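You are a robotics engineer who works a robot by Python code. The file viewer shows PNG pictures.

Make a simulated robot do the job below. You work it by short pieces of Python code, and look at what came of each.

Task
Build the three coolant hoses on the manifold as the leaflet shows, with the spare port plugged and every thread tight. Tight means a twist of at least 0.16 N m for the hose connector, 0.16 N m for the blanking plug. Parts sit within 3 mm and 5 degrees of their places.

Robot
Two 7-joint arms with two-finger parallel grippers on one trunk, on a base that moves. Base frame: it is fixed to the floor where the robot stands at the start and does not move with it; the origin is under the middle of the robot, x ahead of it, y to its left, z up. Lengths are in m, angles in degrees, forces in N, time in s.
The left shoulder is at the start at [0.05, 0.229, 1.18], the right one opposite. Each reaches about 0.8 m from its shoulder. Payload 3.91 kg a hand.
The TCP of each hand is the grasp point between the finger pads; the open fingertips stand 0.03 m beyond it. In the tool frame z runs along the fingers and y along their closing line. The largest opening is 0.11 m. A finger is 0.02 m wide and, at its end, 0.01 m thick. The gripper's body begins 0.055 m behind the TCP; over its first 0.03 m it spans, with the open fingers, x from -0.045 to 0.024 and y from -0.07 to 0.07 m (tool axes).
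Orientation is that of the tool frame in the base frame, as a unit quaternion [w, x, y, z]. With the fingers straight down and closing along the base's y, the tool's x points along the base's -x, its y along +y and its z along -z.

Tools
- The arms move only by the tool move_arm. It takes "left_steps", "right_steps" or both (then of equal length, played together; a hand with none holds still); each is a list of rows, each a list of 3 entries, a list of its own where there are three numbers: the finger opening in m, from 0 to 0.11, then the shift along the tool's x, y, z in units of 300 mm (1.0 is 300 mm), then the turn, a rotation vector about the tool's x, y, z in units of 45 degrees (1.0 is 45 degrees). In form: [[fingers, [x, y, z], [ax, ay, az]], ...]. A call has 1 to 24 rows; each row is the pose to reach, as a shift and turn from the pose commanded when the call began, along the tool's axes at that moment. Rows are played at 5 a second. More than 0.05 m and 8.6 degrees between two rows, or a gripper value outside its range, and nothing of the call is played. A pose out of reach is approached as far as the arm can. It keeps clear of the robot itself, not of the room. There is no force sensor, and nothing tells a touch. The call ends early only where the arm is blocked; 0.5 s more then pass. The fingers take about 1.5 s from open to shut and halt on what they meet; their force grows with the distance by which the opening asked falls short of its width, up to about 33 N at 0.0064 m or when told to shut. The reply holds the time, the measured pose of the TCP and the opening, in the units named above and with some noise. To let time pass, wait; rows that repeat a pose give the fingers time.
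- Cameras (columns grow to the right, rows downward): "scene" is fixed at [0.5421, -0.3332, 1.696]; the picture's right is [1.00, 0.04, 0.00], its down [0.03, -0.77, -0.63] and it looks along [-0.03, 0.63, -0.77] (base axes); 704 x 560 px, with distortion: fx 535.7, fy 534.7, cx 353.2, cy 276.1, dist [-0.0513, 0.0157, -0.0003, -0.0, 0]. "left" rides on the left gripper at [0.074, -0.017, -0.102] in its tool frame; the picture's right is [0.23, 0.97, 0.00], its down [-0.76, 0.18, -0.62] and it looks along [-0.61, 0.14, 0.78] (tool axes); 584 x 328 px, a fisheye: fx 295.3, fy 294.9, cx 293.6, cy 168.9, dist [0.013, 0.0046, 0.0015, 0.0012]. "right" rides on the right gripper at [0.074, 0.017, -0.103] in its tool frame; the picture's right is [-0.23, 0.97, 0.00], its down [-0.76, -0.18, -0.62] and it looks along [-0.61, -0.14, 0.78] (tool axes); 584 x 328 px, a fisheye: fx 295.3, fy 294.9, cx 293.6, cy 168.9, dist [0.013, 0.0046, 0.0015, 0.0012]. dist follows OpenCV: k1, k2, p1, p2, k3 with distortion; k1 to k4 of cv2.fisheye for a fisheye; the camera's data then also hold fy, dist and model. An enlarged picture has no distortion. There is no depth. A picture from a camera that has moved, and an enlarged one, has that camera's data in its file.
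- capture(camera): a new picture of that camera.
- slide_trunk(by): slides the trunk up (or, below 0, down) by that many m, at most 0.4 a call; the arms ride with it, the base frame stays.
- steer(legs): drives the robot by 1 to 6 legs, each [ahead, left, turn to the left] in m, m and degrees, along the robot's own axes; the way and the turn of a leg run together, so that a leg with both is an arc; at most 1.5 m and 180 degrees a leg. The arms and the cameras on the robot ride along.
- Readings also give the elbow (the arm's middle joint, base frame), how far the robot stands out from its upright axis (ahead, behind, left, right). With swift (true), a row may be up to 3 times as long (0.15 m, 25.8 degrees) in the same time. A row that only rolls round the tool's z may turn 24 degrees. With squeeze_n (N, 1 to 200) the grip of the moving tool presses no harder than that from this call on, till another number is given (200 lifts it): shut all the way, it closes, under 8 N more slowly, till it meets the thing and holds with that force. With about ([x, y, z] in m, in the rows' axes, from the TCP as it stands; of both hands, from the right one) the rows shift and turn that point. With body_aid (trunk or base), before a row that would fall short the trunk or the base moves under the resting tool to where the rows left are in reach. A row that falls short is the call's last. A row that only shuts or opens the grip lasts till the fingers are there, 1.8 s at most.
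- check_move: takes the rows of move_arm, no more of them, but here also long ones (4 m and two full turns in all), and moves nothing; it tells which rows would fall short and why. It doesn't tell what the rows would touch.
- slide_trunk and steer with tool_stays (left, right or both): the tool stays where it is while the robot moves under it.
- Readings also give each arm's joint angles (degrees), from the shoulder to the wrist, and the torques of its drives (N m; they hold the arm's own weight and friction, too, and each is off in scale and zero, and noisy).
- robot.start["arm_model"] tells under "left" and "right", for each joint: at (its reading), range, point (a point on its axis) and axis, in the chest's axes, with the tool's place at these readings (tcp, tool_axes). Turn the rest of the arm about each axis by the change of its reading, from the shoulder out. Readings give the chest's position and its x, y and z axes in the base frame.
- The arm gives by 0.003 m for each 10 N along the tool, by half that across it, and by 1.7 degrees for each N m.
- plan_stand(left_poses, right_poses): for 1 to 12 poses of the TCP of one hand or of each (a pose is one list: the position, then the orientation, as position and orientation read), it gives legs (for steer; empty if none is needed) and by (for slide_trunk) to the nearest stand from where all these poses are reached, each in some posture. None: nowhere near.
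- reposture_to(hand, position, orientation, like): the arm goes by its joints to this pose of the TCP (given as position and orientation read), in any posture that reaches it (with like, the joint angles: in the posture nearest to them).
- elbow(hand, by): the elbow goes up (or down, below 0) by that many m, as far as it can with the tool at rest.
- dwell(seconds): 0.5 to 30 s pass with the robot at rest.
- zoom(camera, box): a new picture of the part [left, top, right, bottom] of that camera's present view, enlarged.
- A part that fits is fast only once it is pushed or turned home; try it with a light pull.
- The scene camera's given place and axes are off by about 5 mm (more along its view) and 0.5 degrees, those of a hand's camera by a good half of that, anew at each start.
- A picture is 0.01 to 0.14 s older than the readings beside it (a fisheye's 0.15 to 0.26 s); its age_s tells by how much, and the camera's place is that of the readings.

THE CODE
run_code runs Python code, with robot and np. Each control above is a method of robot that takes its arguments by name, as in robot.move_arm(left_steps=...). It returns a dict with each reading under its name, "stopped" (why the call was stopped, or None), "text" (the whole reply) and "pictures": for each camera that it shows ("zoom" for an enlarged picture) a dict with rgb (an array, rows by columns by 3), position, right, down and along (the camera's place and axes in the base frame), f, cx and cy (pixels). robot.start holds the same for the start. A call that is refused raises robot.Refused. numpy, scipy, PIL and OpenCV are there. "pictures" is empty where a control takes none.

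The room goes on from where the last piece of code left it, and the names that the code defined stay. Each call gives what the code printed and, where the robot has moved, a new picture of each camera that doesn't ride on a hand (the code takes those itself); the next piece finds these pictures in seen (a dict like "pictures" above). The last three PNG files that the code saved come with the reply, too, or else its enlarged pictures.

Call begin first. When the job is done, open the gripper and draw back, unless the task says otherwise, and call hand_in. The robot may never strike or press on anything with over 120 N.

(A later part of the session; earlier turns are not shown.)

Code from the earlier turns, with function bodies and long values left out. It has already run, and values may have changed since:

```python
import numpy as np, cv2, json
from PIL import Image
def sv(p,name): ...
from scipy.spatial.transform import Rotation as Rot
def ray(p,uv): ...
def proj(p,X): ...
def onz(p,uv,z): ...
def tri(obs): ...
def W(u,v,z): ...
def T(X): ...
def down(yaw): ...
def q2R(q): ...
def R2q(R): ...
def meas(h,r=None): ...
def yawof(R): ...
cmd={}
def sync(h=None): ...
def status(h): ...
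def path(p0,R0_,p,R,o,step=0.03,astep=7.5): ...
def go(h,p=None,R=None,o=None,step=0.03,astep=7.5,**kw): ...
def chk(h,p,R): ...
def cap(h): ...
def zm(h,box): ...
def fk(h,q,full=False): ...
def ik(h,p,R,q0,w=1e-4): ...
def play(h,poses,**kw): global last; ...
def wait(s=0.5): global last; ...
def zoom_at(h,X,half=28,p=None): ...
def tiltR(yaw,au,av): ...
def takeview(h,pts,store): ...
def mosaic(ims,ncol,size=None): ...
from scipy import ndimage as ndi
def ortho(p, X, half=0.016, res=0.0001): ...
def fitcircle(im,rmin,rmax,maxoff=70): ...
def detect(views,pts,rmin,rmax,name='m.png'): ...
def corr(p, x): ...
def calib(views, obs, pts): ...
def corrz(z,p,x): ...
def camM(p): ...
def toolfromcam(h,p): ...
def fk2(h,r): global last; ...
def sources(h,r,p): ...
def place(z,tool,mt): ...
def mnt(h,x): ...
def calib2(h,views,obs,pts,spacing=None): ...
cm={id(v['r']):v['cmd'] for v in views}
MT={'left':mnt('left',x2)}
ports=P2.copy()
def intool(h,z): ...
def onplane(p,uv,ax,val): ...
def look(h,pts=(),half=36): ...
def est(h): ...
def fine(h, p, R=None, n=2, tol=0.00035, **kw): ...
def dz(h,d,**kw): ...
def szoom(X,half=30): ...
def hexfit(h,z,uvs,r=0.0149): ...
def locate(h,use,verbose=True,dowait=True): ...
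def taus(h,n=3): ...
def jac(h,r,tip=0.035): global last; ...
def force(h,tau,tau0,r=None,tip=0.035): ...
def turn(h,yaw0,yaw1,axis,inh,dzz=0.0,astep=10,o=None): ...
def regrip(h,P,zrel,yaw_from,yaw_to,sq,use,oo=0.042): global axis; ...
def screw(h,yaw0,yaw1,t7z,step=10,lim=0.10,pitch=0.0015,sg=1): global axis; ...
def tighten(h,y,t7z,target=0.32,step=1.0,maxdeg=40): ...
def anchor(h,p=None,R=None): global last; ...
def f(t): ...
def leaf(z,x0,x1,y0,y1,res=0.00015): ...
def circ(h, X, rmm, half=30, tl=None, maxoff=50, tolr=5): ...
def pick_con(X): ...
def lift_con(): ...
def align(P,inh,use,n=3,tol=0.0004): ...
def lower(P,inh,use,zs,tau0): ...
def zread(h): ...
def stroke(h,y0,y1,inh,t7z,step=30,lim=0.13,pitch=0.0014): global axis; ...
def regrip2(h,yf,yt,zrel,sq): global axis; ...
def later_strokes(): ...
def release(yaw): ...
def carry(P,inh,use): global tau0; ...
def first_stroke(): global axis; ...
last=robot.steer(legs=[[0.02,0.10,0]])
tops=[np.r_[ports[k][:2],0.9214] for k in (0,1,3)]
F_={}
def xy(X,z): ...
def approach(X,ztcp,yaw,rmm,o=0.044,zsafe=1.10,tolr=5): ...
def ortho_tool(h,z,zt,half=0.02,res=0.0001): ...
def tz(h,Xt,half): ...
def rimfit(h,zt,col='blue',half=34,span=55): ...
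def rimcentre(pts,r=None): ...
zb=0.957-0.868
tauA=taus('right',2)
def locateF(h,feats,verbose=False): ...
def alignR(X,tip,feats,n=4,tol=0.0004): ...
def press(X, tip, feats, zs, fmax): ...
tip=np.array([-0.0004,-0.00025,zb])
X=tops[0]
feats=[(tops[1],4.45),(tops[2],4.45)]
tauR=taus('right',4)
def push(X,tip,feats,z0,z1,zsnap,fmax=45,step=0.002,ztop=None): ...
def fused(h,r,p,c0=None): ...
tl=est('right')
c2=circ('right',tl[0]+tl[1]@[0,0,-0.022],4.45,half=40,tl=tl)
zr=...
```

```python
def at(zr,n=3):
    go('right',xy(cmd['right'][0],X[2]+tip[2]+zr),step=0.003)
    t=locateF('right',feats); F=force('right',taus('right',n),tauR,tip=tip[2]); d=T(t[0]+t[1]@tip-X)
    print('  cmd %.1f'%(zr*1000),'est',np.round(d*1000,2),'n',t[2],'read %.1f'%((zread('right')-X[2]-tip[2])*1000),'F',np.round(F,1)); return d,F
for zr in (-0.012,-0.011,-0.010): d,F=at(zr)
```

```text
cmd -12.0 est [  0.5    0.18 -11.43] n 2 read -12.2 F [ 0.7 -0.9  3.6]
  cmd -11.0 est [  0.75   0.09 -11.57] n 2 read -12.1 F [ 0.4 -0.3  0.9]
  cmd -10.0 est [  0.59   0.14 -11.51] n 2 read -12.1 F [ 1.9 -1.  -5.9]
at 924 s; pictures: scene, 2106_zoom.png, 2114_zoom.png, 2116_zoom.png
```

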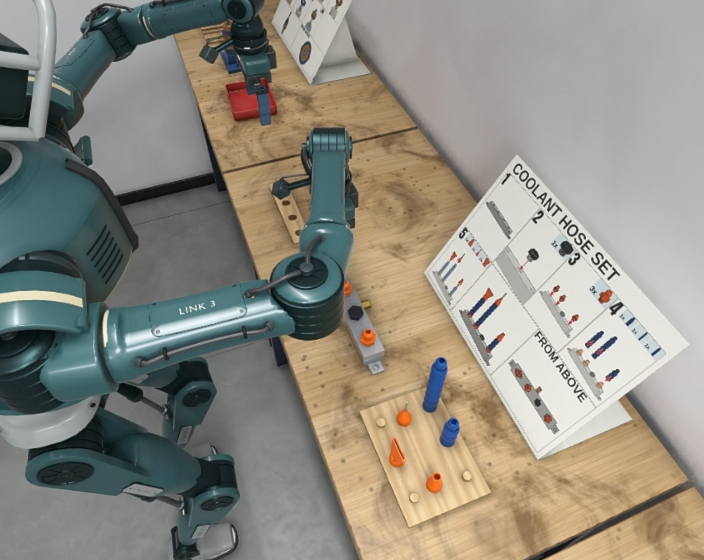

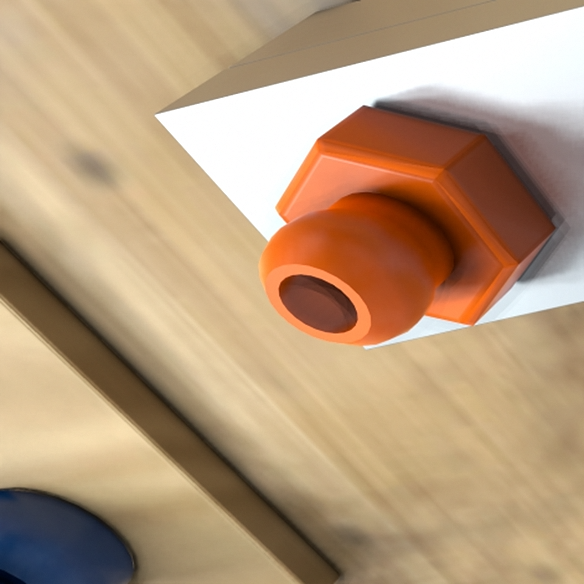

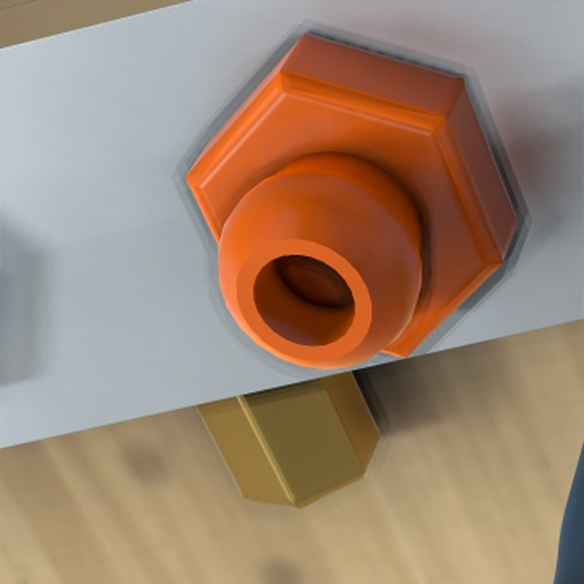

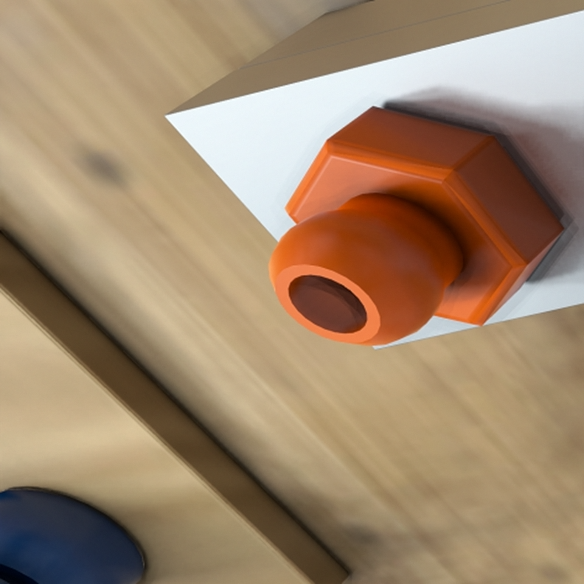

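```python
d,F=at(-0.020,2); d,F=at(-0.0125,2)
go('right',o=0.046); wait(0.5); sv(tz('right',[0,0,0.01],85),'z1.png')
dz('right',0.06,step=0.012); dz('right',0.02)
def measure_top(X0,rmm,poses,tolr=5):
    ob=[]
    for dv,z_,yw in poses:
        go('right',xy(X0+W(0,dv,0),z_),down(yw)); wait(0.6)
        c=circ('right',X0,rmm,tolr=tolr)
        if c and c['fr']>0.75: ob.append((c['z'],c['uv'])); print('   ',np.round(T(c['X'])*1000,2),round(c['r'],2))
    Xt,e=tri(ob); print('top',T(Xt)*1000,e); return Xt
anchor('right',xy(tops[0],1.085),down(0))
topM=measure_top(xy(tops[0],1.0205),4.45,[(0,1.085,0),(0,1.085,-90),(0,1.085,-175)])
print(T(topM-tops[0])*1000)
```

```text
cmd -20.0 est [  0.75   0.07 -11.73] n 2 read -12.2 F [-0.5 -5.7 16.3]
  cmd -12.5 est [  0.65   0.06 -11.65] n 2 read -12.1 F [ 0.9 -0.5  2.9]
    [ 584.3   131.15 1020.5 ] 4.49
    [ 583.08  130.88 1020.5 ] 4.48
    [ 582.9   131.75 1020.5 ] 4.48
top [ 583.4722  131.5229 1022.1036] [0.21 0.23 0.18]
[  0.0732  -0.0187 100.7036]
at 939 s; pictures: scene, z1.png
```

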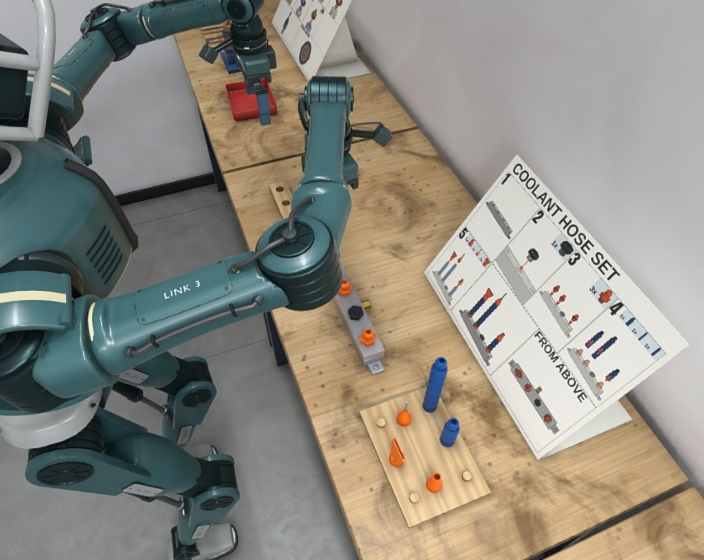

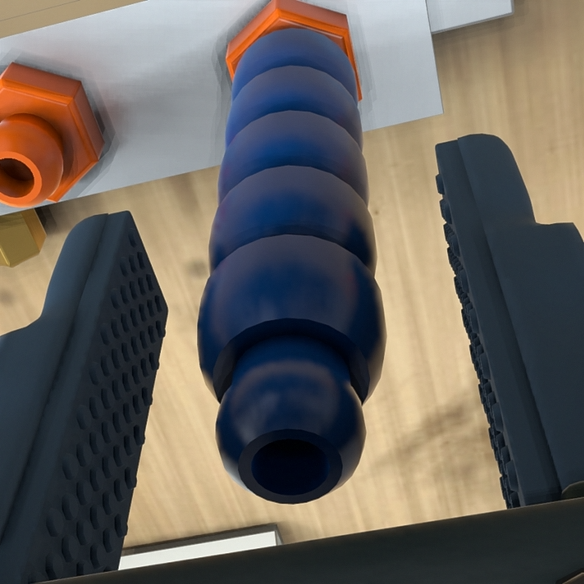

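```python
go('right',xy(tops[0],1.11),down(-90)); go('right',W(0.64,-0.225,1.11),down(-90)); anchor('right',W(0.64,-0.225,1.085),down(-90))
oL=[];oS=[];oR=[]
for (u,v_,z_,yw) in [(0.64,-0.225,1.085,-175),(0.62,-0.225,1.085,-175),(0.64,-0.225,1.085,-90),(0.64,-0.225,1.085,0),(0.62,-0.225,1.085,0),(0.60,-0.225,1.085,0)]:
    go('right',W(u,v_,z_),down(yw)); wait(0.6)
    for n,o,r_ in (('long',oL,4.45),('short',oS,4.45)):
        c=circ('right',F_[n],r_)
        if c and c['fr']>0.75: o.append((c['z'],c['uv'])); print(n,np.round(T(c['X'])*1000,2),round(c['r'],2))
for n,o in (('long',oL),('short',oS)):
    Xt,e=tri(o); print(n,T(Xt)*1000,e); F_[n]=Xt
print('pitch',(F_['long'][2]-F_['short'][2])/4*1000)
sv(cap('right'),'r.png')
```

```text
long [ 640.02 -192.92 1018.51] 4.49
short [ 641.02 -258.23  939.98] 4.45
long [ 640.06 -192.85 1018.51] 4.49
short [ 640.89 -258.16  939.98] 4.46
long [ 640.06 -193.53 1018.51] 4.48
short [ 640.68 -258.08  939.98] 4.44
long [ 640.6  -193.54 1018.51] 4.49
short [ 640.34 -258.48  939.98] 4.44
short [ 640.55 -258.43  939.98] 4.43
short [ 640.96 -257.71  939.98] 4.44
long [ 640.2873 -193.2861 1019.3721] [0.18 0.21 0.13 0.32]
short [ 640.7684 -258.2573  939.6094] [0.13 0.08 0.12 0.44 0.26 0.59]
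pitch 19.940679031459684
at 960 s; pictures: scene, r.png
```

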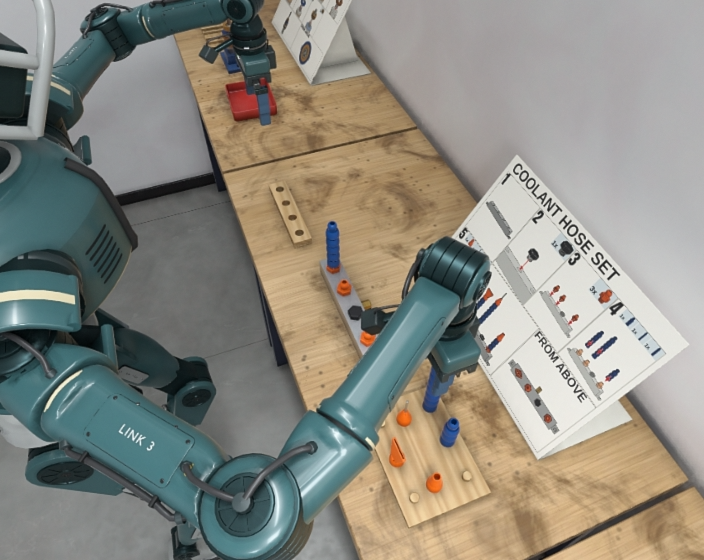

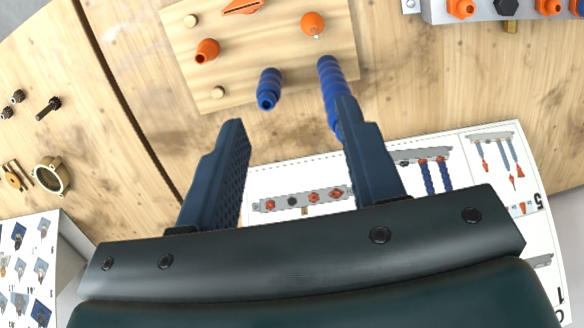

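```python
def pick_hose(Xh,yaw):
    global zb,tip,tauA
    c=approach(Xh,Xh[2]-0.022,yaw,4.45); zb=Xh[2]-0.022-0.868
    go('right',o=0.0,squeeze_n=200); wait(0.5); print('opening',last['right_opening'])
    tauA=taus('right',2)
    dz('right',0.004,step=0.002); wait(0.5); F=force('right',taus('right',2),tauA); print(np.round(F,1)); assert np.linalg.norm(F)<5
    dz('right',0.016,step=0.004); dz('right',0.04,step=0.015); wait(0.5)
    p2,im2=rimfit('right',zb); b=rimcentre(p2); print('lifted',b,rimcentre(p2,127.7))
    tl=est('right'); c2=circ('right',tl[0]+tl[1]@[0,0,-0.022],4.45,half=40,tl=tl); print('top',tl[1].T@(c2['X']-tl[0])*1000,c2['r'],c2['fr'])
    tip=np.r_[rimcentre(p2,127.7)[0]/1000,zb]
    Image.fromarray(im2).save('z2.png'); sv(tz('right',[0,0,0.015],90),'z1.png'); status('right')
F_['long'][2]=1.0195
pick_hose(F_['long'],0)
```

```text
above: r 4.46 fr 1.00 seen [ 0.6404 -0.1932  1.0195] tool [ 0.6404 -0.1927  1.0692]
r 4.46 fr 0.98 seen [ 0.6404 -0.1932  1.0195] tool [ 0.6409 -0.1926  0.9977] off [-0.5237 -0.6698  0.    ]
r 4.45 fr 0.97 seen [ 0.6402 -0.193   1.0195] tool [ 0.6405 -0.1935  0.9976] off [-0.3124  0.4725  0.    ]
opening 0.0238
[ 0.  -0.  -0.9]
lifted (array([ 0.1765, -0.0516]), np.float64(12.696498009158814), np.float64(0.050167954133572494)) (array([ 0.0921, -0.0492]), 12.770000000000001, np.float64(0.050860584092635865))
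top [  0.3591  -0.2263 -22.0002] 4.431954434513768 0.9416666666666667
right t 972.5 uvz [ 0.639  -0.1956  1.058 ] yaw -0.16 tilt [0.14 0.09] open 0.0238 err mm [-1.05 -1.92  0.5 ] 
   q [92.8, 46.6, -86.9, 79.1, -89.0, 95.4, -147.2] tau [12.08, -0.71, 9.57, 1.84, 0.04, -0.1, -0.09]
at 973 s; pictures: scene, z2.png, z1.png
```

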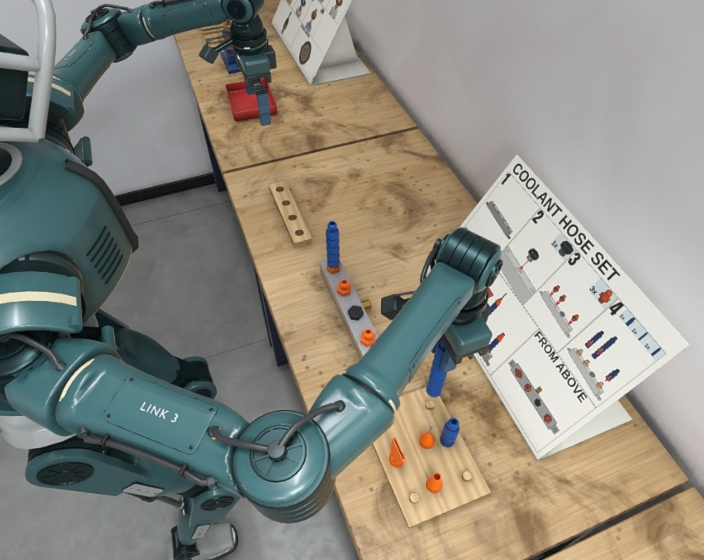

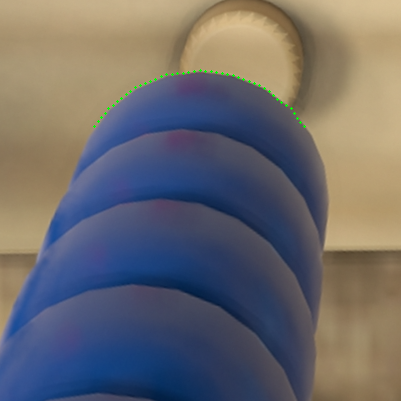

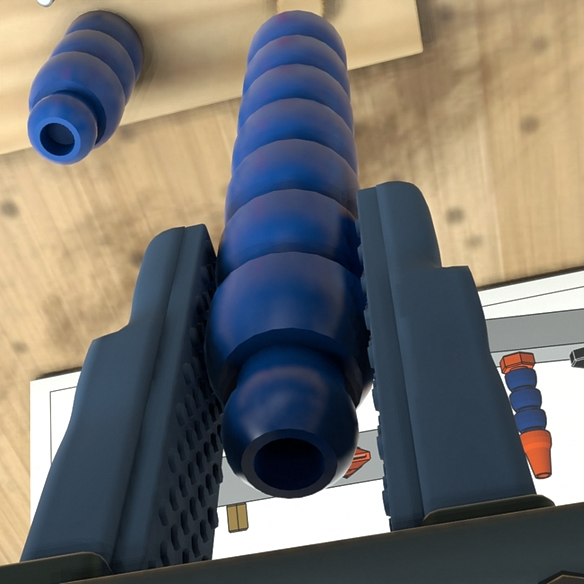

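```python
sv(zm('scene',[350,385,500,530]),'z3.png'); sv(cap('right'),'r.png'); sv(zm('right',[150,0,350,130]),'z1.png')
```

```text
at 973 s; pictures: z3.png, r.png, z1.png
```

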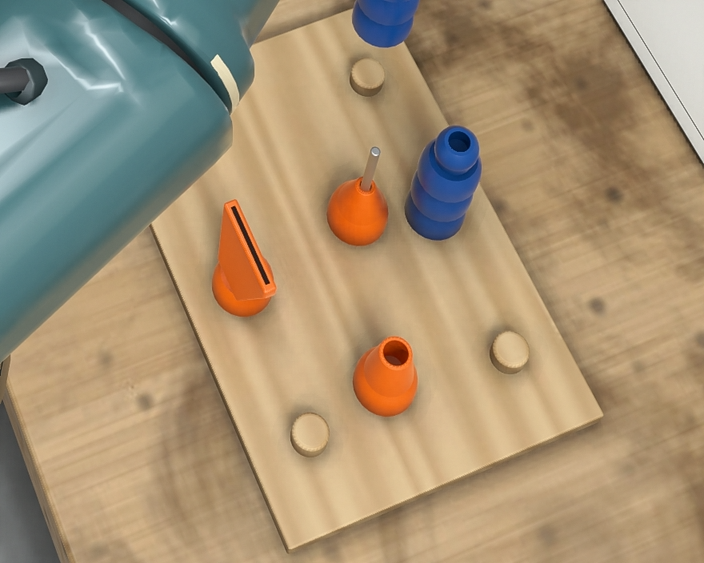

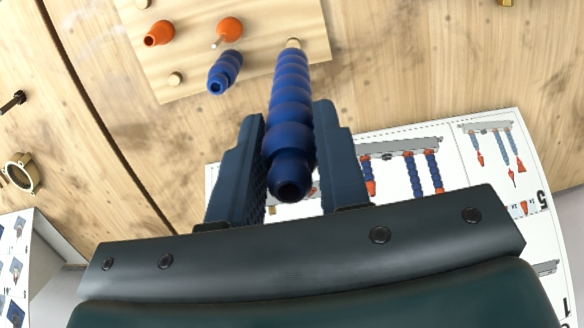

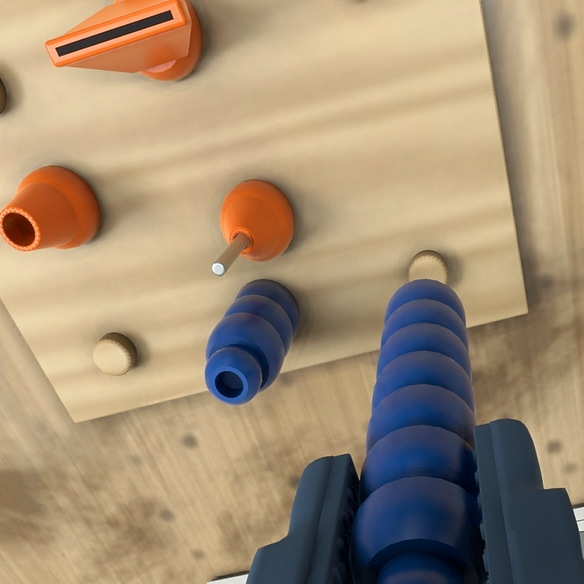

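```python
topM=xy(tops[0],1.0216)
X=tops[1]; feats=[(topM,4.45),(tops[2],4.45)]
go('right',xy(cmd['right'][0],1.11)); go('right',xy(X,1.11),down(0)); anchor('right',xy(X,1.085),down(0))
go('right',xy(X-down(0)@tip,X[2]+zb+0.006),step=0.012)
alignR(X,tip,feats); tauR=taus('right',4); status('right')
sv(cap('right'),'r.png'); sv(tz('right',[0,0,zb],40),'z1.png')
zr,F=press(X,tip,feats,[0.002,-0.001,-0.003,-0.006,-0.009,-0.0105,-0.0115,-0.012],2.0)
sv(tz('right',[0,0,zb],40),'z2.png')
```

```text
off [ 0.12 -0.01  6.14] n 2
right t 979.5 uvz [0.5836 0.0709 1.0562] yaw -0.04 tilt [0.02 0.11] open 0.0238 err mm [-0.26 -0.69 -0.7 ] 
   q [94.5, 16.9, -88.3, 84.3, -86.0, 93.3, -112.2] tau [12.38, -0.14, 9.9, 1.91, 0.1, -0.11, -0.06]
  cmd 2.0 est [0.27 0.08 1.99] n 2 read 2.2 F [-0.   0.1  0.1]
  cmd -1.0 est [ 0.29  0.1  -0.6 ] n 2 read -0.6 F [0.  0.  0.5]
  cmd -3.0 est [ 0.23  0.13 -2.79] n 2 read -3.1 F [0.  0.1 0.2]
  cmd -6.0 est [-0.18  0.43 -6.09] n 2 read -5.9 F [ 0.2 -0.5 -0.3]
  cmd -9.0 est [-0.12  0.52 -9.33] n 2 read -9.0 F [ 0.1 -0.3  0.3]
  cmd -10.5 est [ -0.03   0.51 -10.67] n 2 read -10.9 F [ 0.  -0.1  0.1]
  cmd -11.5 est [  0.53   0.04 -10.78] n 2 read -11.2 F [-0.4 -0.2  0.6]
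  cmd -12.0 est [  0.6    0.19 -11.47] n 2 read -11.6 F [-0.1 -0.1  3.6]
at 992 s; pictures: scene, r.png, z1.png, z2.png
```

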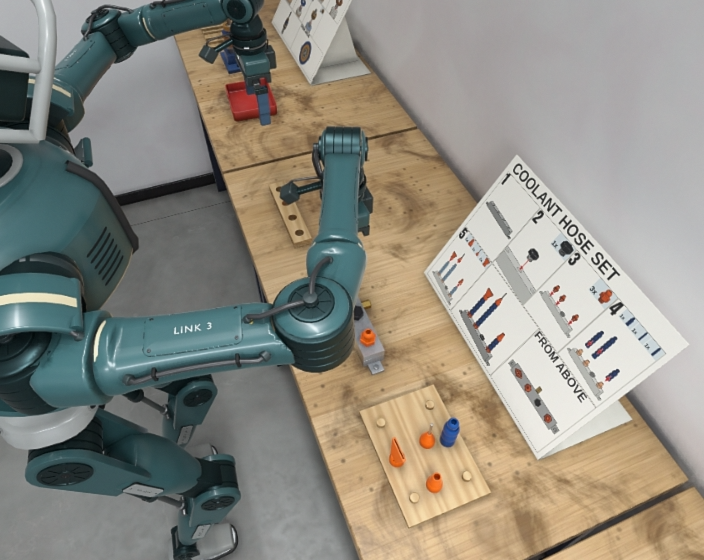

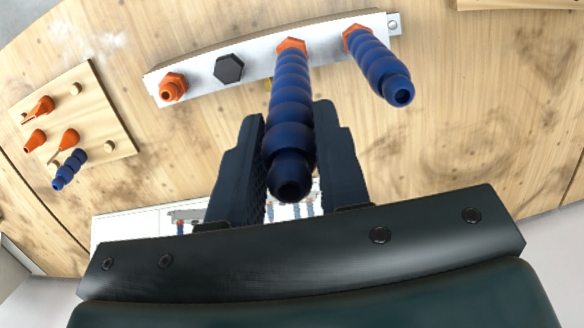

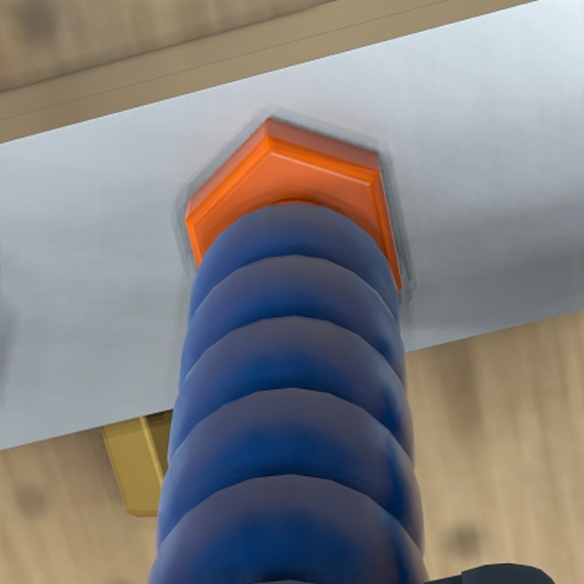

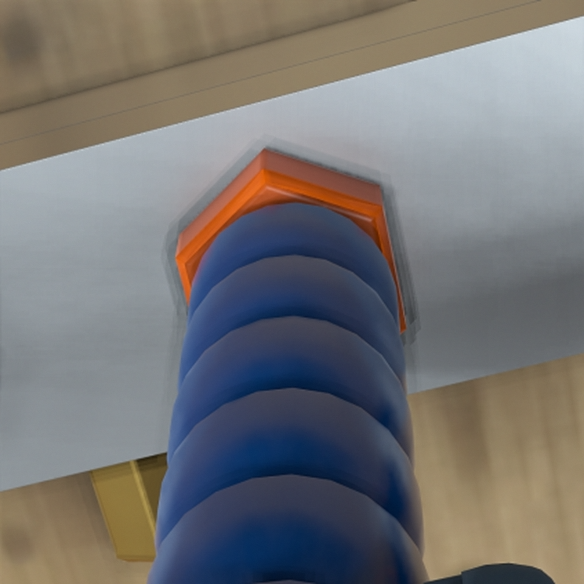

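```python
print('rest test'); d,F=at(-0.0108); d,F=at(-0.0098)
print('push')
for zr in (-0.012,-0.014,-0.016,-0.019,-0.022): d,F=at(zr,2)
def pulltest(z0):
    zr=z0
    for i in range(6):
        d,F=at(zr)
        if F[2]<-3.5: print('holds'); return True
        zr+=0.001 if F[2]>2 else 0.0007
    return False
ok=pulltest(-0.012)
```

```text
rest test
  cmd -10.8 est [  0.49   0.06 -11.49] n 2 read -10.1 F [0.1 0.  0.8]
  cmd -9.8 est [ 0.17  0.38 -9.82] n 2 read -10.4 F [-0.1  0.1  0.6]
push
  cmd -12.0 est [  0.04   0.08 -10.89] n 2 read -11.3 F [-0.1 -0.5  4.5]
  cmd -14.0 est [ -0.04   0.06 -10.94] n 2 read -11.3 F [-0.3 -0.8  8.5]
  cmd -16.0 est [  0.04   0.1  -11.03] n 2 read -11.3 F [-0.3 -1.2 12.6]
  cmd -19.0 est [  0.02   0.14 -11.08] n 2 read -11.3 F [-1.4 -1.2 16.1]
  cmd -22.0 est [ -0.06   0.11 -10.96] n 2 read -11.3 F [-1.1 -2.  21.8]
  cmd -12.0 est [  0.18   0.17 -11.05] n 2 read -11.3 F [ 0.4 -0.4  4. ]
  cmd -11.0 est [  0.2    0.2  -10.95] n 2 read -11.2 F [ 0.1 -0.   1.6]
  cmd -10.3 est [  0.04   0.2  -10.81] n 2 read -11.2 F [-0.1 -0.  -1.9]
  cmd -9.6 est [  0.07   0.19 -10.84] n 2 read -11.2 F [-0.2  0.  -1.8]
  cmd -8.9 est [  0.13   0.14 -10.98] n 2 read -10.4 F [-0.4 -0.1 -4.9]
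holds
at 1013 s; pictures: scene, 2426_zoom.png, 2434_zoom.png, 2436_zoom.png
```

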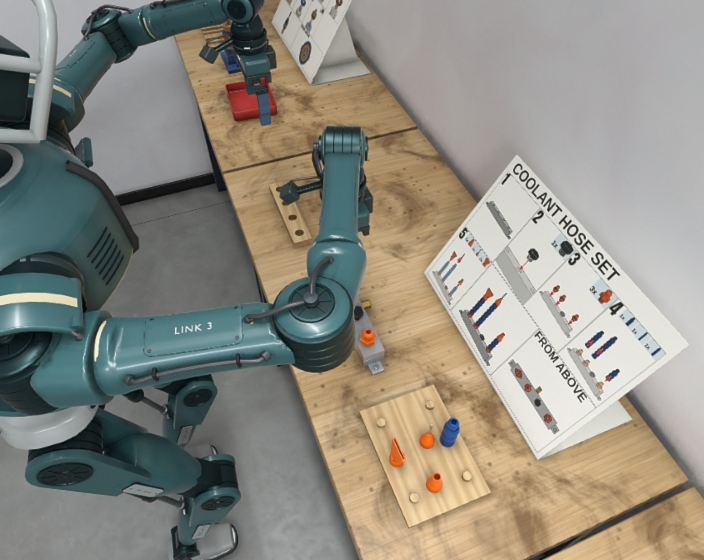

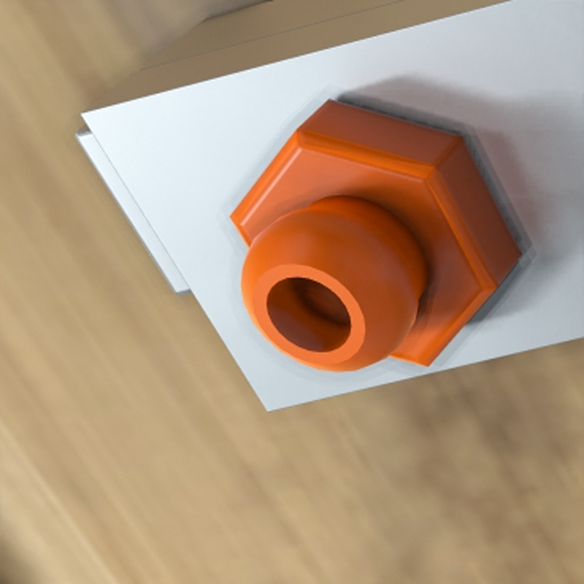

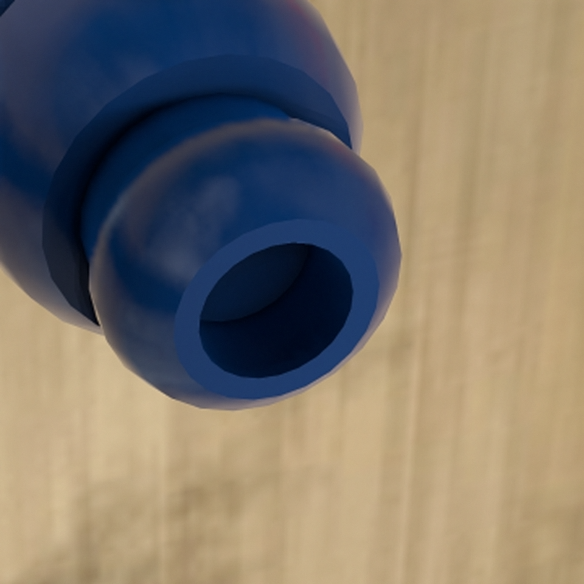

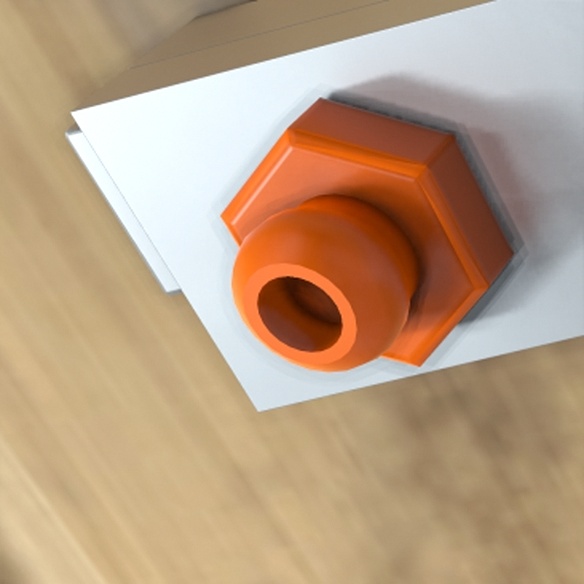

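```python
d,F=at(-0.015,1); d,F=at(-0.0115,2)
go('right',o=0.044); wait(0.5)
dz('right',0.06,step=0.012); dz('right',0.025)
anchor('right',xy(tops[1],1.125),down(0))
topL=measure_top(xy(tops[1],1.0616),4.45,[(0,1.125,0),(0,1.125,-90),(0,1.125,-175)])
print(T(topL-tops[1])*1000)
go('right',R=down(-90)); go('right',W(0.61,-0.258,1.125),down(-90)); anchor('right',W(0.61,-0.258,1.03),down(-90))
sT=[]
for (u,v_,z_,yw) in [(0.59,-0.258,1.02,-175),(0.59,-0.258,1.02,-90),(0.58,-0.258,1.02,-10)]:
    go('right',W(u,v_,z_),down(yw),o=0.11); vv=look('right'); sT.append(place(zm('right',[180,0,410,200]),vv['tool'],MT['right']))
for i,z in enumerate(sT): sv(z,'z%d.png'%(i+1))
```

```text
cmd -15.0 est [  0.18   0.16 -11.06] n 2 read -10.6 F [-0.3 -1.4  6.4]
  cmd -11.5 est [  0.15   0.16 -11.04] n 2 read -10.6 F [ 0.  -0.5  1.6]
    [ 583.23   71.25 1061.6 ] 4.44
    [ 583.19   71.79 1061.6 ] 4.46
    [ 583.24   71.82 1061.6 ] 4.46
top [ 583.2075   71.6078 1061.5572] [0.36 0.15 0.22]
[ -0.5631   0.0647 140.1572]
at 1044 s; pictures: scene, z1.png, z2.png, z3.png
```

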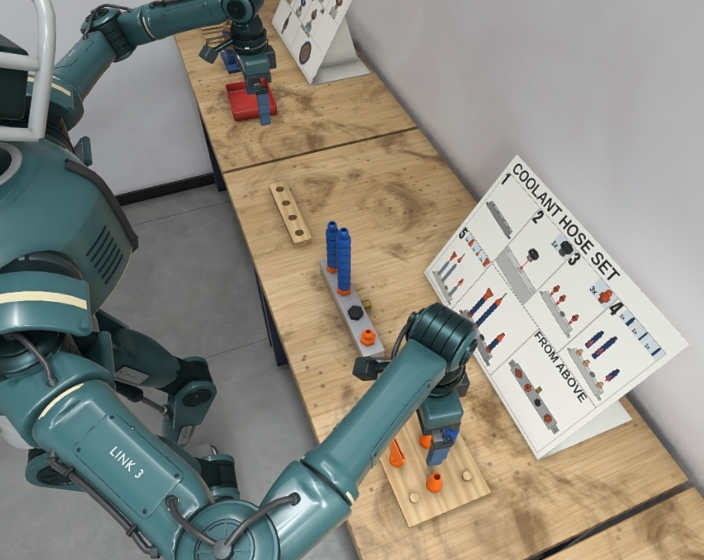

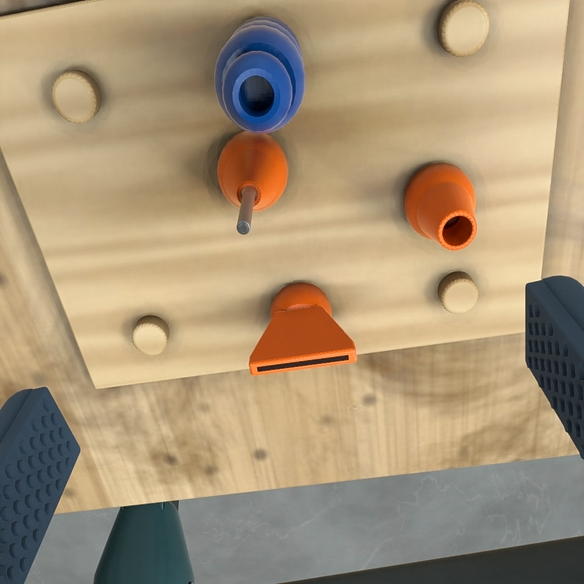

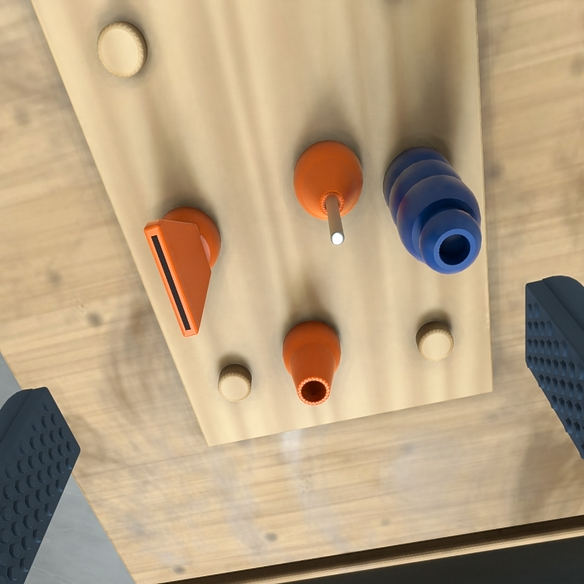

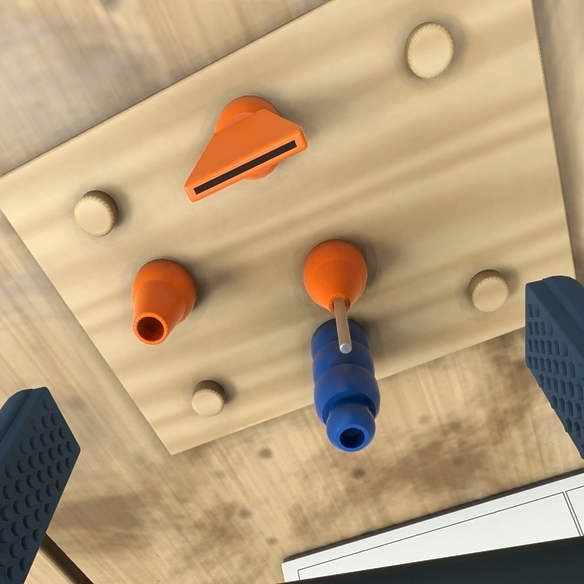

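```python
for n,uvs in dict(needle=[(243,228),(338,238),(346,348)],round=[(457,231),(314,390),(150,329)],flatA=[(349,357),(188,328),(196,190)],flatB=[(257,369),(153,236),(296,144)],shortc=[(256,94),(455,248),(352,438)]).items():
    X_,e=tri(list(zip(sT,uvs))); F_[n]=X_; print(n,T(X_),e)
d=T(F_['flatB']-F_['flatA']); print('flat dir',np.degrees(np.arctan2(-d[0],d[1])),'manifold dir',np.degrees(np.arctan2(-T(ports[0]-ports[3])[0],T(ports[0]-ports[3])[1])))
assert np.linalg.norm((F_['needle']-F_['short'])[:2])>0.028
F_['short'][2]=0.9395
pick_hose(F_['short'],-5)
```

```text
needle [ 0.6085 -0.2488  0.936 ] [0.19 0.17 0.19]
round [ 0.5884 -0.3161  0.9055] [0.24 0.35 0.42]
flatA [ 0.5506 -0.276   0.9132] [0.27 0.16 0.13]
flatB [ 0.5507 -0.2421  0.9144] [0.18 0.18 0.09]
shortc [ 0.641  -0.2584  0.9388] [0.27 0.1  0.33]
flat dir -0.13089789623952888 manifold dir 0.3545198748712283
above: r 4.45 fr 1.00 seen [ 0.641  -0.2585  0.9395] tool [ 0.641  -0.2583  0.9892]
r 4.47 fr 0.98 seen [ 0.641  -0.2585  0.9395] tool [ 0.6409 -0.2587  0.9173] off [0.1155 0.1803 0.    ]
opening 0.0237
[ 0.  -0.1 -0. ]
lifted (array([-0.6035, -0.3479]), np.float64(12.820674234242592), np.float64(0.03690909421844742)) (array([-0.5458, -0.346 ]), 12.770000000000001, np.float64(0.03745441680136198))
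top [  0.0155  -0.2352 -22.0002] 4.452520230784067 0.9666666666666667
right t 1056.4 uvz [ 0.6411 -0.2589  0.9765] yaw -5.17 tilt [0.03 0.11] open 0.0237 err mm [ 0.08 -0.37 -1.  ] 
   q [84.3, 51.5, -88.0, 74.5, -92.6, 86.8, -151.9] tau [11.43, 0.28, 9.51, 1.76, 0.08, -0.11, -0.07]
at 1056 s; pictures: scene, z2.png, z1.png
```

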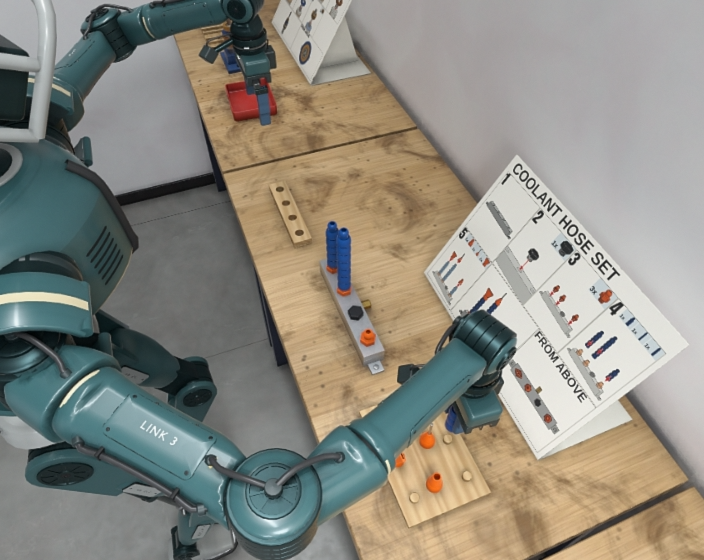

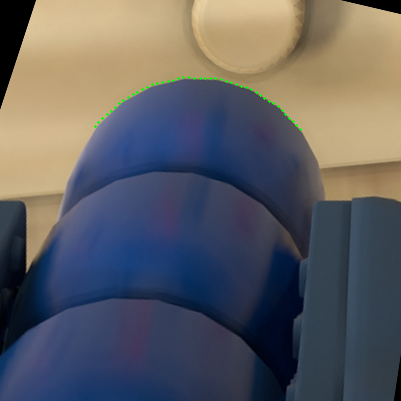

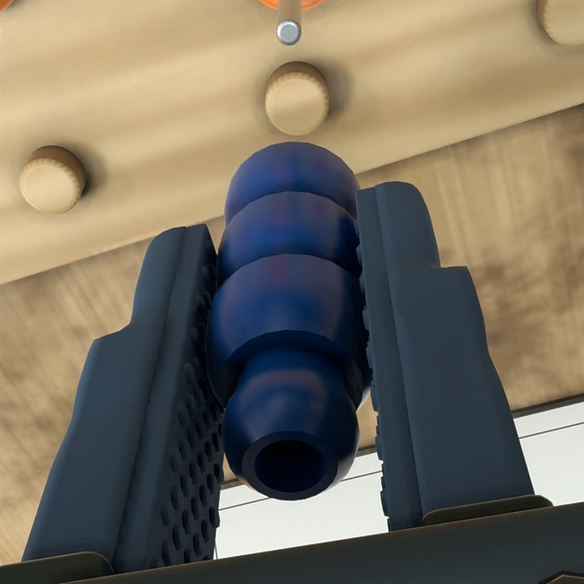

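```python
tip=np.array([-0.0002,-0.0003,zb])
X=tops[2]; feats=[]
go('right',xy(cmd['right'][0],1.04)); go('right',xy(X,1.04),down(0)); anchor('right',xy(X,1.025),down(0)); wait(0.5)
c=circ('right',X,4.45); print(T(c['X']-X)*1000,c['r'],c['fr'])
go('right',xy(X-down(0)@tip,X[2]+zb+0.006),step=0.012)
alignR(X,tip,feats,n=3); tauR=taus('right',4); status('right')
sv(cap('right'),'r.png')
zr,F=press(X,tip,feats,[0.002,-0.001,-0.003,-0.006,-0.009,-0.011,-0.013],2.5)
if zr<-0.0105:
    for zr in (-0.015,-0.018,-0.021): d,F=at(zr,2)
    ok=pulltest(-0.012)
sv(tz('right',[0,0,zb-0.01],60),'z2.png'); sv(szoom(X+[0,0,0.01],30),'z3.png')
```

```text
[-0.2395 -0.2619  0.    ] 4.460616021846664 1.0
  off [-0.61  0.15  5.92] n 0
  off [-0.58  0.14  5.94] n 0
  off [0.74 0.55 5.86] n 0
right t 1065.8 uvz [ 0.5846 -0.0466  0.9767] yaw -0.27 tilt [0. 0.] open 0.0237 err mm [-0.5   1.71 -0.2 ] 
   q [83.0, 35.9, -87.3, 94.3, -95.8, 89.0, -121.3] tau [11.76, 0.22, 9.72, 1.89, 0.08, -0.09, -0.09]
  cmd 2.0 est [0.75 0.57 2.53] n 0 read 3.4 F [-0.  0. -0.]
  cmd -1.0 est [ 1.03  0.79 -1.17] n 0 read -1.3 F [0.1 0.1 0.4]
  cmd -3.0 est [ 1.24  0.44 -2.87] n 0 read -2.6 F [ 0.2 -0.  -0.1]
  cmd -6.0 est [ 0.56 -0.24 -6.4 ] n 0 read -7.0 F [-1.4 -1.7  0.4]
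  cmd -9.0 est [-0.08 -0.23 -8.99] n 0 read -9.0 F [-0.5 -0.1  0.5]
  cmd -11.0 est [  0.23  -0.34 -11.01] n 0 read -11.0 F [-0.2 -0.2  0.6]
  cmd -13.0 est [  0.07   0.11 -12.38] n 0 read -11.4 F [-0.  -0.3  2.1]
  cmd -15.0 est [  0.16  -0.06 -11.29] n 0 read -11.3 F [-3.1 -1.6  8.6]
  cmd -18.0 est [  0.85  -0.22 -11.31] n 0 read -11.3 F [-3.8 -2.2 13.7]
  cmd -21.0 est [  0.63  -0.02 -11.4 ] n 0 read -11.4 F [-4.7 -6.  21.1]
  cmd -12.0 est [  0.13  -0.6  -11.39] n 0 read -10.5 F [-0.   0.1  3.2]
  cmd -11.0 est [ -0.17  -0.34 -10.8 ] n 0 read -10.5 F [0.3 0.3 0.1]
  cmd -10.3 est [ -0.21  -0.44 -10.38] n 0 read -10.5 F [-0.3  0.3 -2.6]
  cmd -9.6 est [ 0.   -0.7  -9.97] n 0 read -10.5 F [-2.3  0.9 -5.1]
holds
at 1089 s; pictures: scene, r.png, z2.png, z3.png
```

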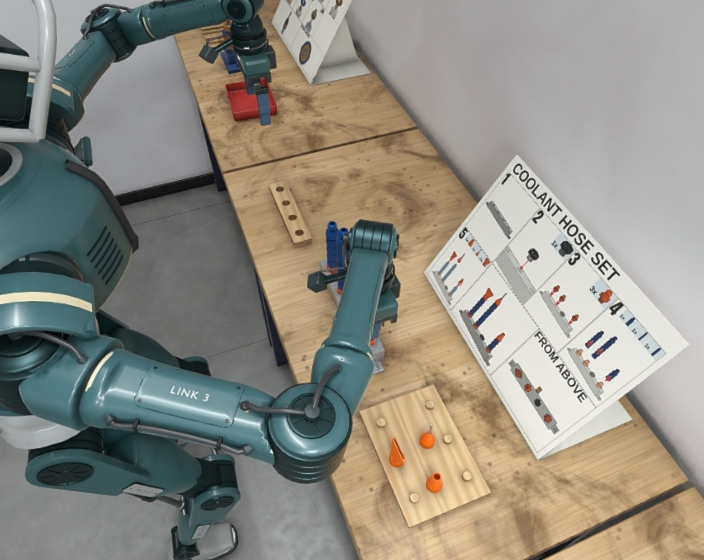

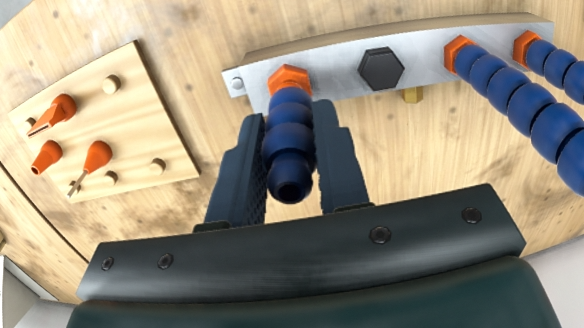

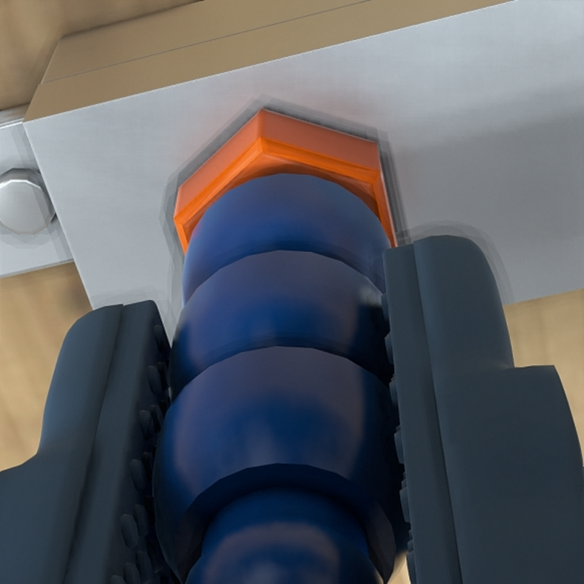

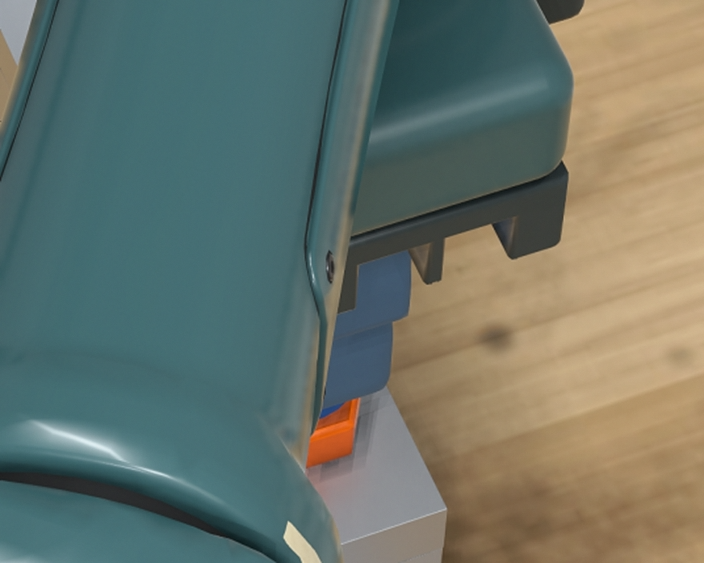

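```python
d,F=at(-0.015,1); d,F=at(-0.0115,2)
go('right',o=0.044); wait(0.5)
dz('right',0.06,step=0.012); dz('right',0.04)
anchor('right',xy(tops[2],1.06),down(0))
topS=measure_top(xy(tops[2],0.9816),4.45,[(-0.01,1.06,0),(-0.01,1.06,-90),(-0.01,1.06,-175)])
print(T(topS-tops[2])*1000)
def slit(Xs,tl=None,half=55):
    p=cap('right'); tl=tl or fused('right',last,p,cmd['right']); z=place(zoom_at('right',Xs,half,place(p,tl,MT['right'])),tl,MT['right'])
    im,back=ortho(z,Xs,0.025); f=ndi.gaussian_filter(im.astype(float),(1,1,0))
    m=(f[...,0]<0.55*np.percentile(f[...,0],70))&(f[...,0]-f[...,2]<45)
    m[:190]=0; m[310:]=0
    lab,n=ndi.label(m); best=None
    for k in range(1,n+1):
        yy,xx=np.nonzero(lab==k)
        if len(yy)<3000: continue
        rect=cv2.minAreaRect(np.c_[xx,yy].astype(np.float32))
        if 300<max(rect[1])<400 and min(rect[1])<60: best=(xx,yy,rect)
    im=im.copy()
    if best is None: return None,None,im,tl
    xx,yy,rect=best; cv2.polylines(im,[np.int32(cv2.boxPoints(rect))],True,(0,255,0),1)
    w,V=np.linalg.eigh(np.cov(xx,yy)); dv=V[:,1]*np.sign(V[0,1])
    ang=np.degrees(np.arctan2(-dv[1],dv[0]))
    print('slit',np.round(T(back(*rect[0]))*1000,2),'size',np.round(rect[1],0),'angle %.2f'%ang)
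    return back(*rect[0]),ang,im,tl
Xf=xy((F_['flatA']+F_['flatB'])/2,0.914)
go('right',R=down(-90)); go('right',xy(Xf,1.06),down(-90),o=0.038); anchor('right',xy(Xf,0.97),down(-90)); wait(0.5)
Xs,ang,im,tl=slit(Xf); Image.fromarray(im).save('z1.png'); sv(cap('right'),'r.png'); status('right')
```

```text
cmd -15.0 est [  0.31  -0.33 -11.22] n 0 read -11.2 F [-2.3 -1.6  5.5]
  cmd -11.5 est [  0.12  -0.66 -11.39] n 0 read -11.2 F [-0.4 -0.1  0.4]
    [584.6  -48.47 981.6 ] 4.45
    [584.28 -48.05 981.6 ] 4.45
    [583.82 -48.42 981.6 ] 4.46
top [584.246  -48.2916 982.047 ] [0.23 0.38 0.3 ]
[-0.2667  0.1653 60.647 ]
slit [ 551.02 -259.09  914.  ] size [ 19. 339.] angle 0.44
right t 1110.4 uvz [ 0.5513 -0.2598  0.971 ] yaw -89.74 tilt [0. 0.] open 0.0373 err mm [ 0.66 -0.74  1.  ] 
   q [75.7, 66.5, -80.0, 99.5, -96.1, 87.8, -57.4] tau [9.39, 2.12, 9.54, 2.59, -0.01, -0.15, -0.1]
at 1110 s; pictures: scene, z1.png, r.png
```

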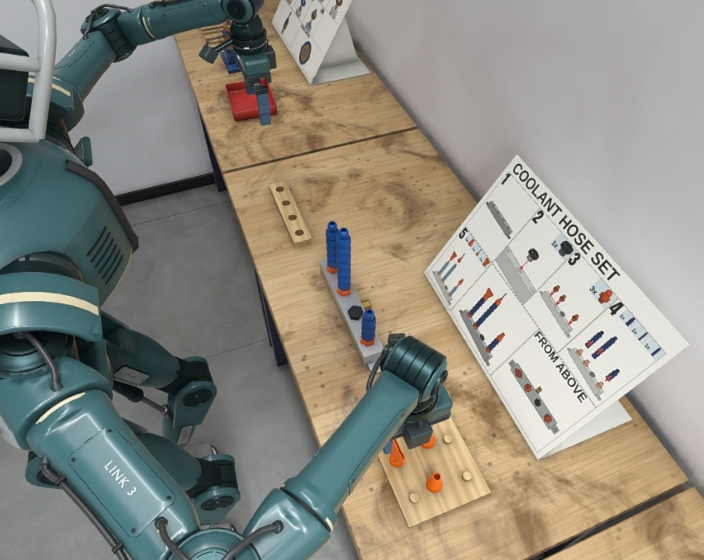

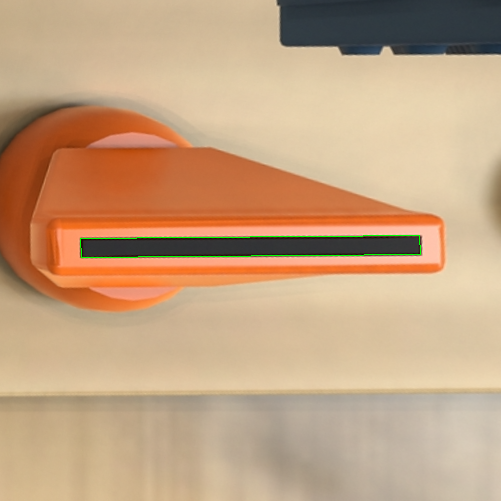

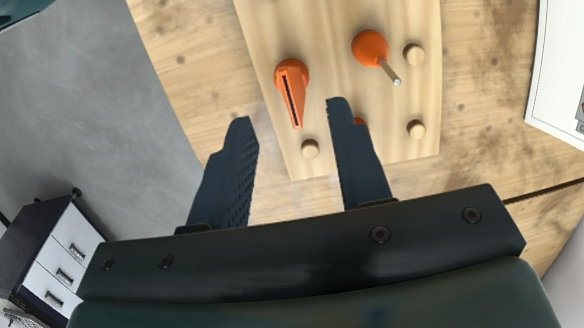

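```python
go('right',xy(Xs,0.9005),down(-89.6),step=0.012); wait(0.6)
for i in range(3):
    Xs2,ang,im,tl=slit(Xs,half=70); e=Xs2-tl[0]; e[2]=0; print(T(e)*1000,T(tl[0]))
    if np.linalg.norm(e)<0.0006 or i==2: break
    go('right',cmd['right'][0]+e*0.7); wait(0.6)
sv(tz('right',[0,0,0.01],80),'z1.png')
go('right',o=0.0,squeeze_n=200); wait(0.5); print('opening',last['right_opening'])
tauA=taus('right',2)
dz('right',0.004,step=0.002); wait(0.5); F=force('right',taus('right',2),tauA); print(np.round(F,1)); assert np.linalg.norm(F)<5
dz('right',0.016,step=0.004); dz('right',0.04,step=0.015); wait(0.5)
zb=0.9005-0.868
tl=est('right'); Xs3,ang,im,tl=slit(tl[0]+tl[1]@[0,0,0.9005-0.914],tl,70); print('slit in tool',tl[1].T@(Xs3-tl[0])*1000,'yaw',yawof(tl[1]))
p2,im2=rimfit('right',zb,col='orange',half=45); print(rimcentre(p2))
Image.fromarray(im2).save('z2.png'); sv(tz('right',[0,0,0.01],80),'z3.png'); status('right')
```

```text
slit [ 550.77 -259.34  914.  ] size [339.  21.] angle 0.33
[-1.3122  0.0282  0.    ] [ 0.5521 -0.2594  0.9003]
slit [ 550.67 -258.89  914.  ] size [ 21. 340.] angle 0.51
[-0.322  -0.3326  0.    ] [ 0.551  -0.2586  0.9005]
opening 0.0245
[-0.  -0.1  0.3]
slit [ 551.03 -258.83  974.39] size [ 21. 340.] angle 0.17
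slit in tool [ -0.3976  -0.3527 -13.4999] yaw -89.60938992753677
(array([-0.6104, -0.4011]), np.float64(12.67590711433895), np.float64(0.03193282699743694))
right t 1119.7 uvz [ 0.5511 -0.2584  0.9615] yaw -89.59 tilt [0. 0.] open 0.0245 err mm [0.96 0.71 1.  ] 
   q [73.8, 66.2, -79.1, 99.2, -97.0, 87.1, -57.7] tau [8.87, 2.22, 9.49, 2.07, 0.04, -0.15, -0.08]
at 1120 s; pictures: scene, z1.png, z2.png, z3.png
```

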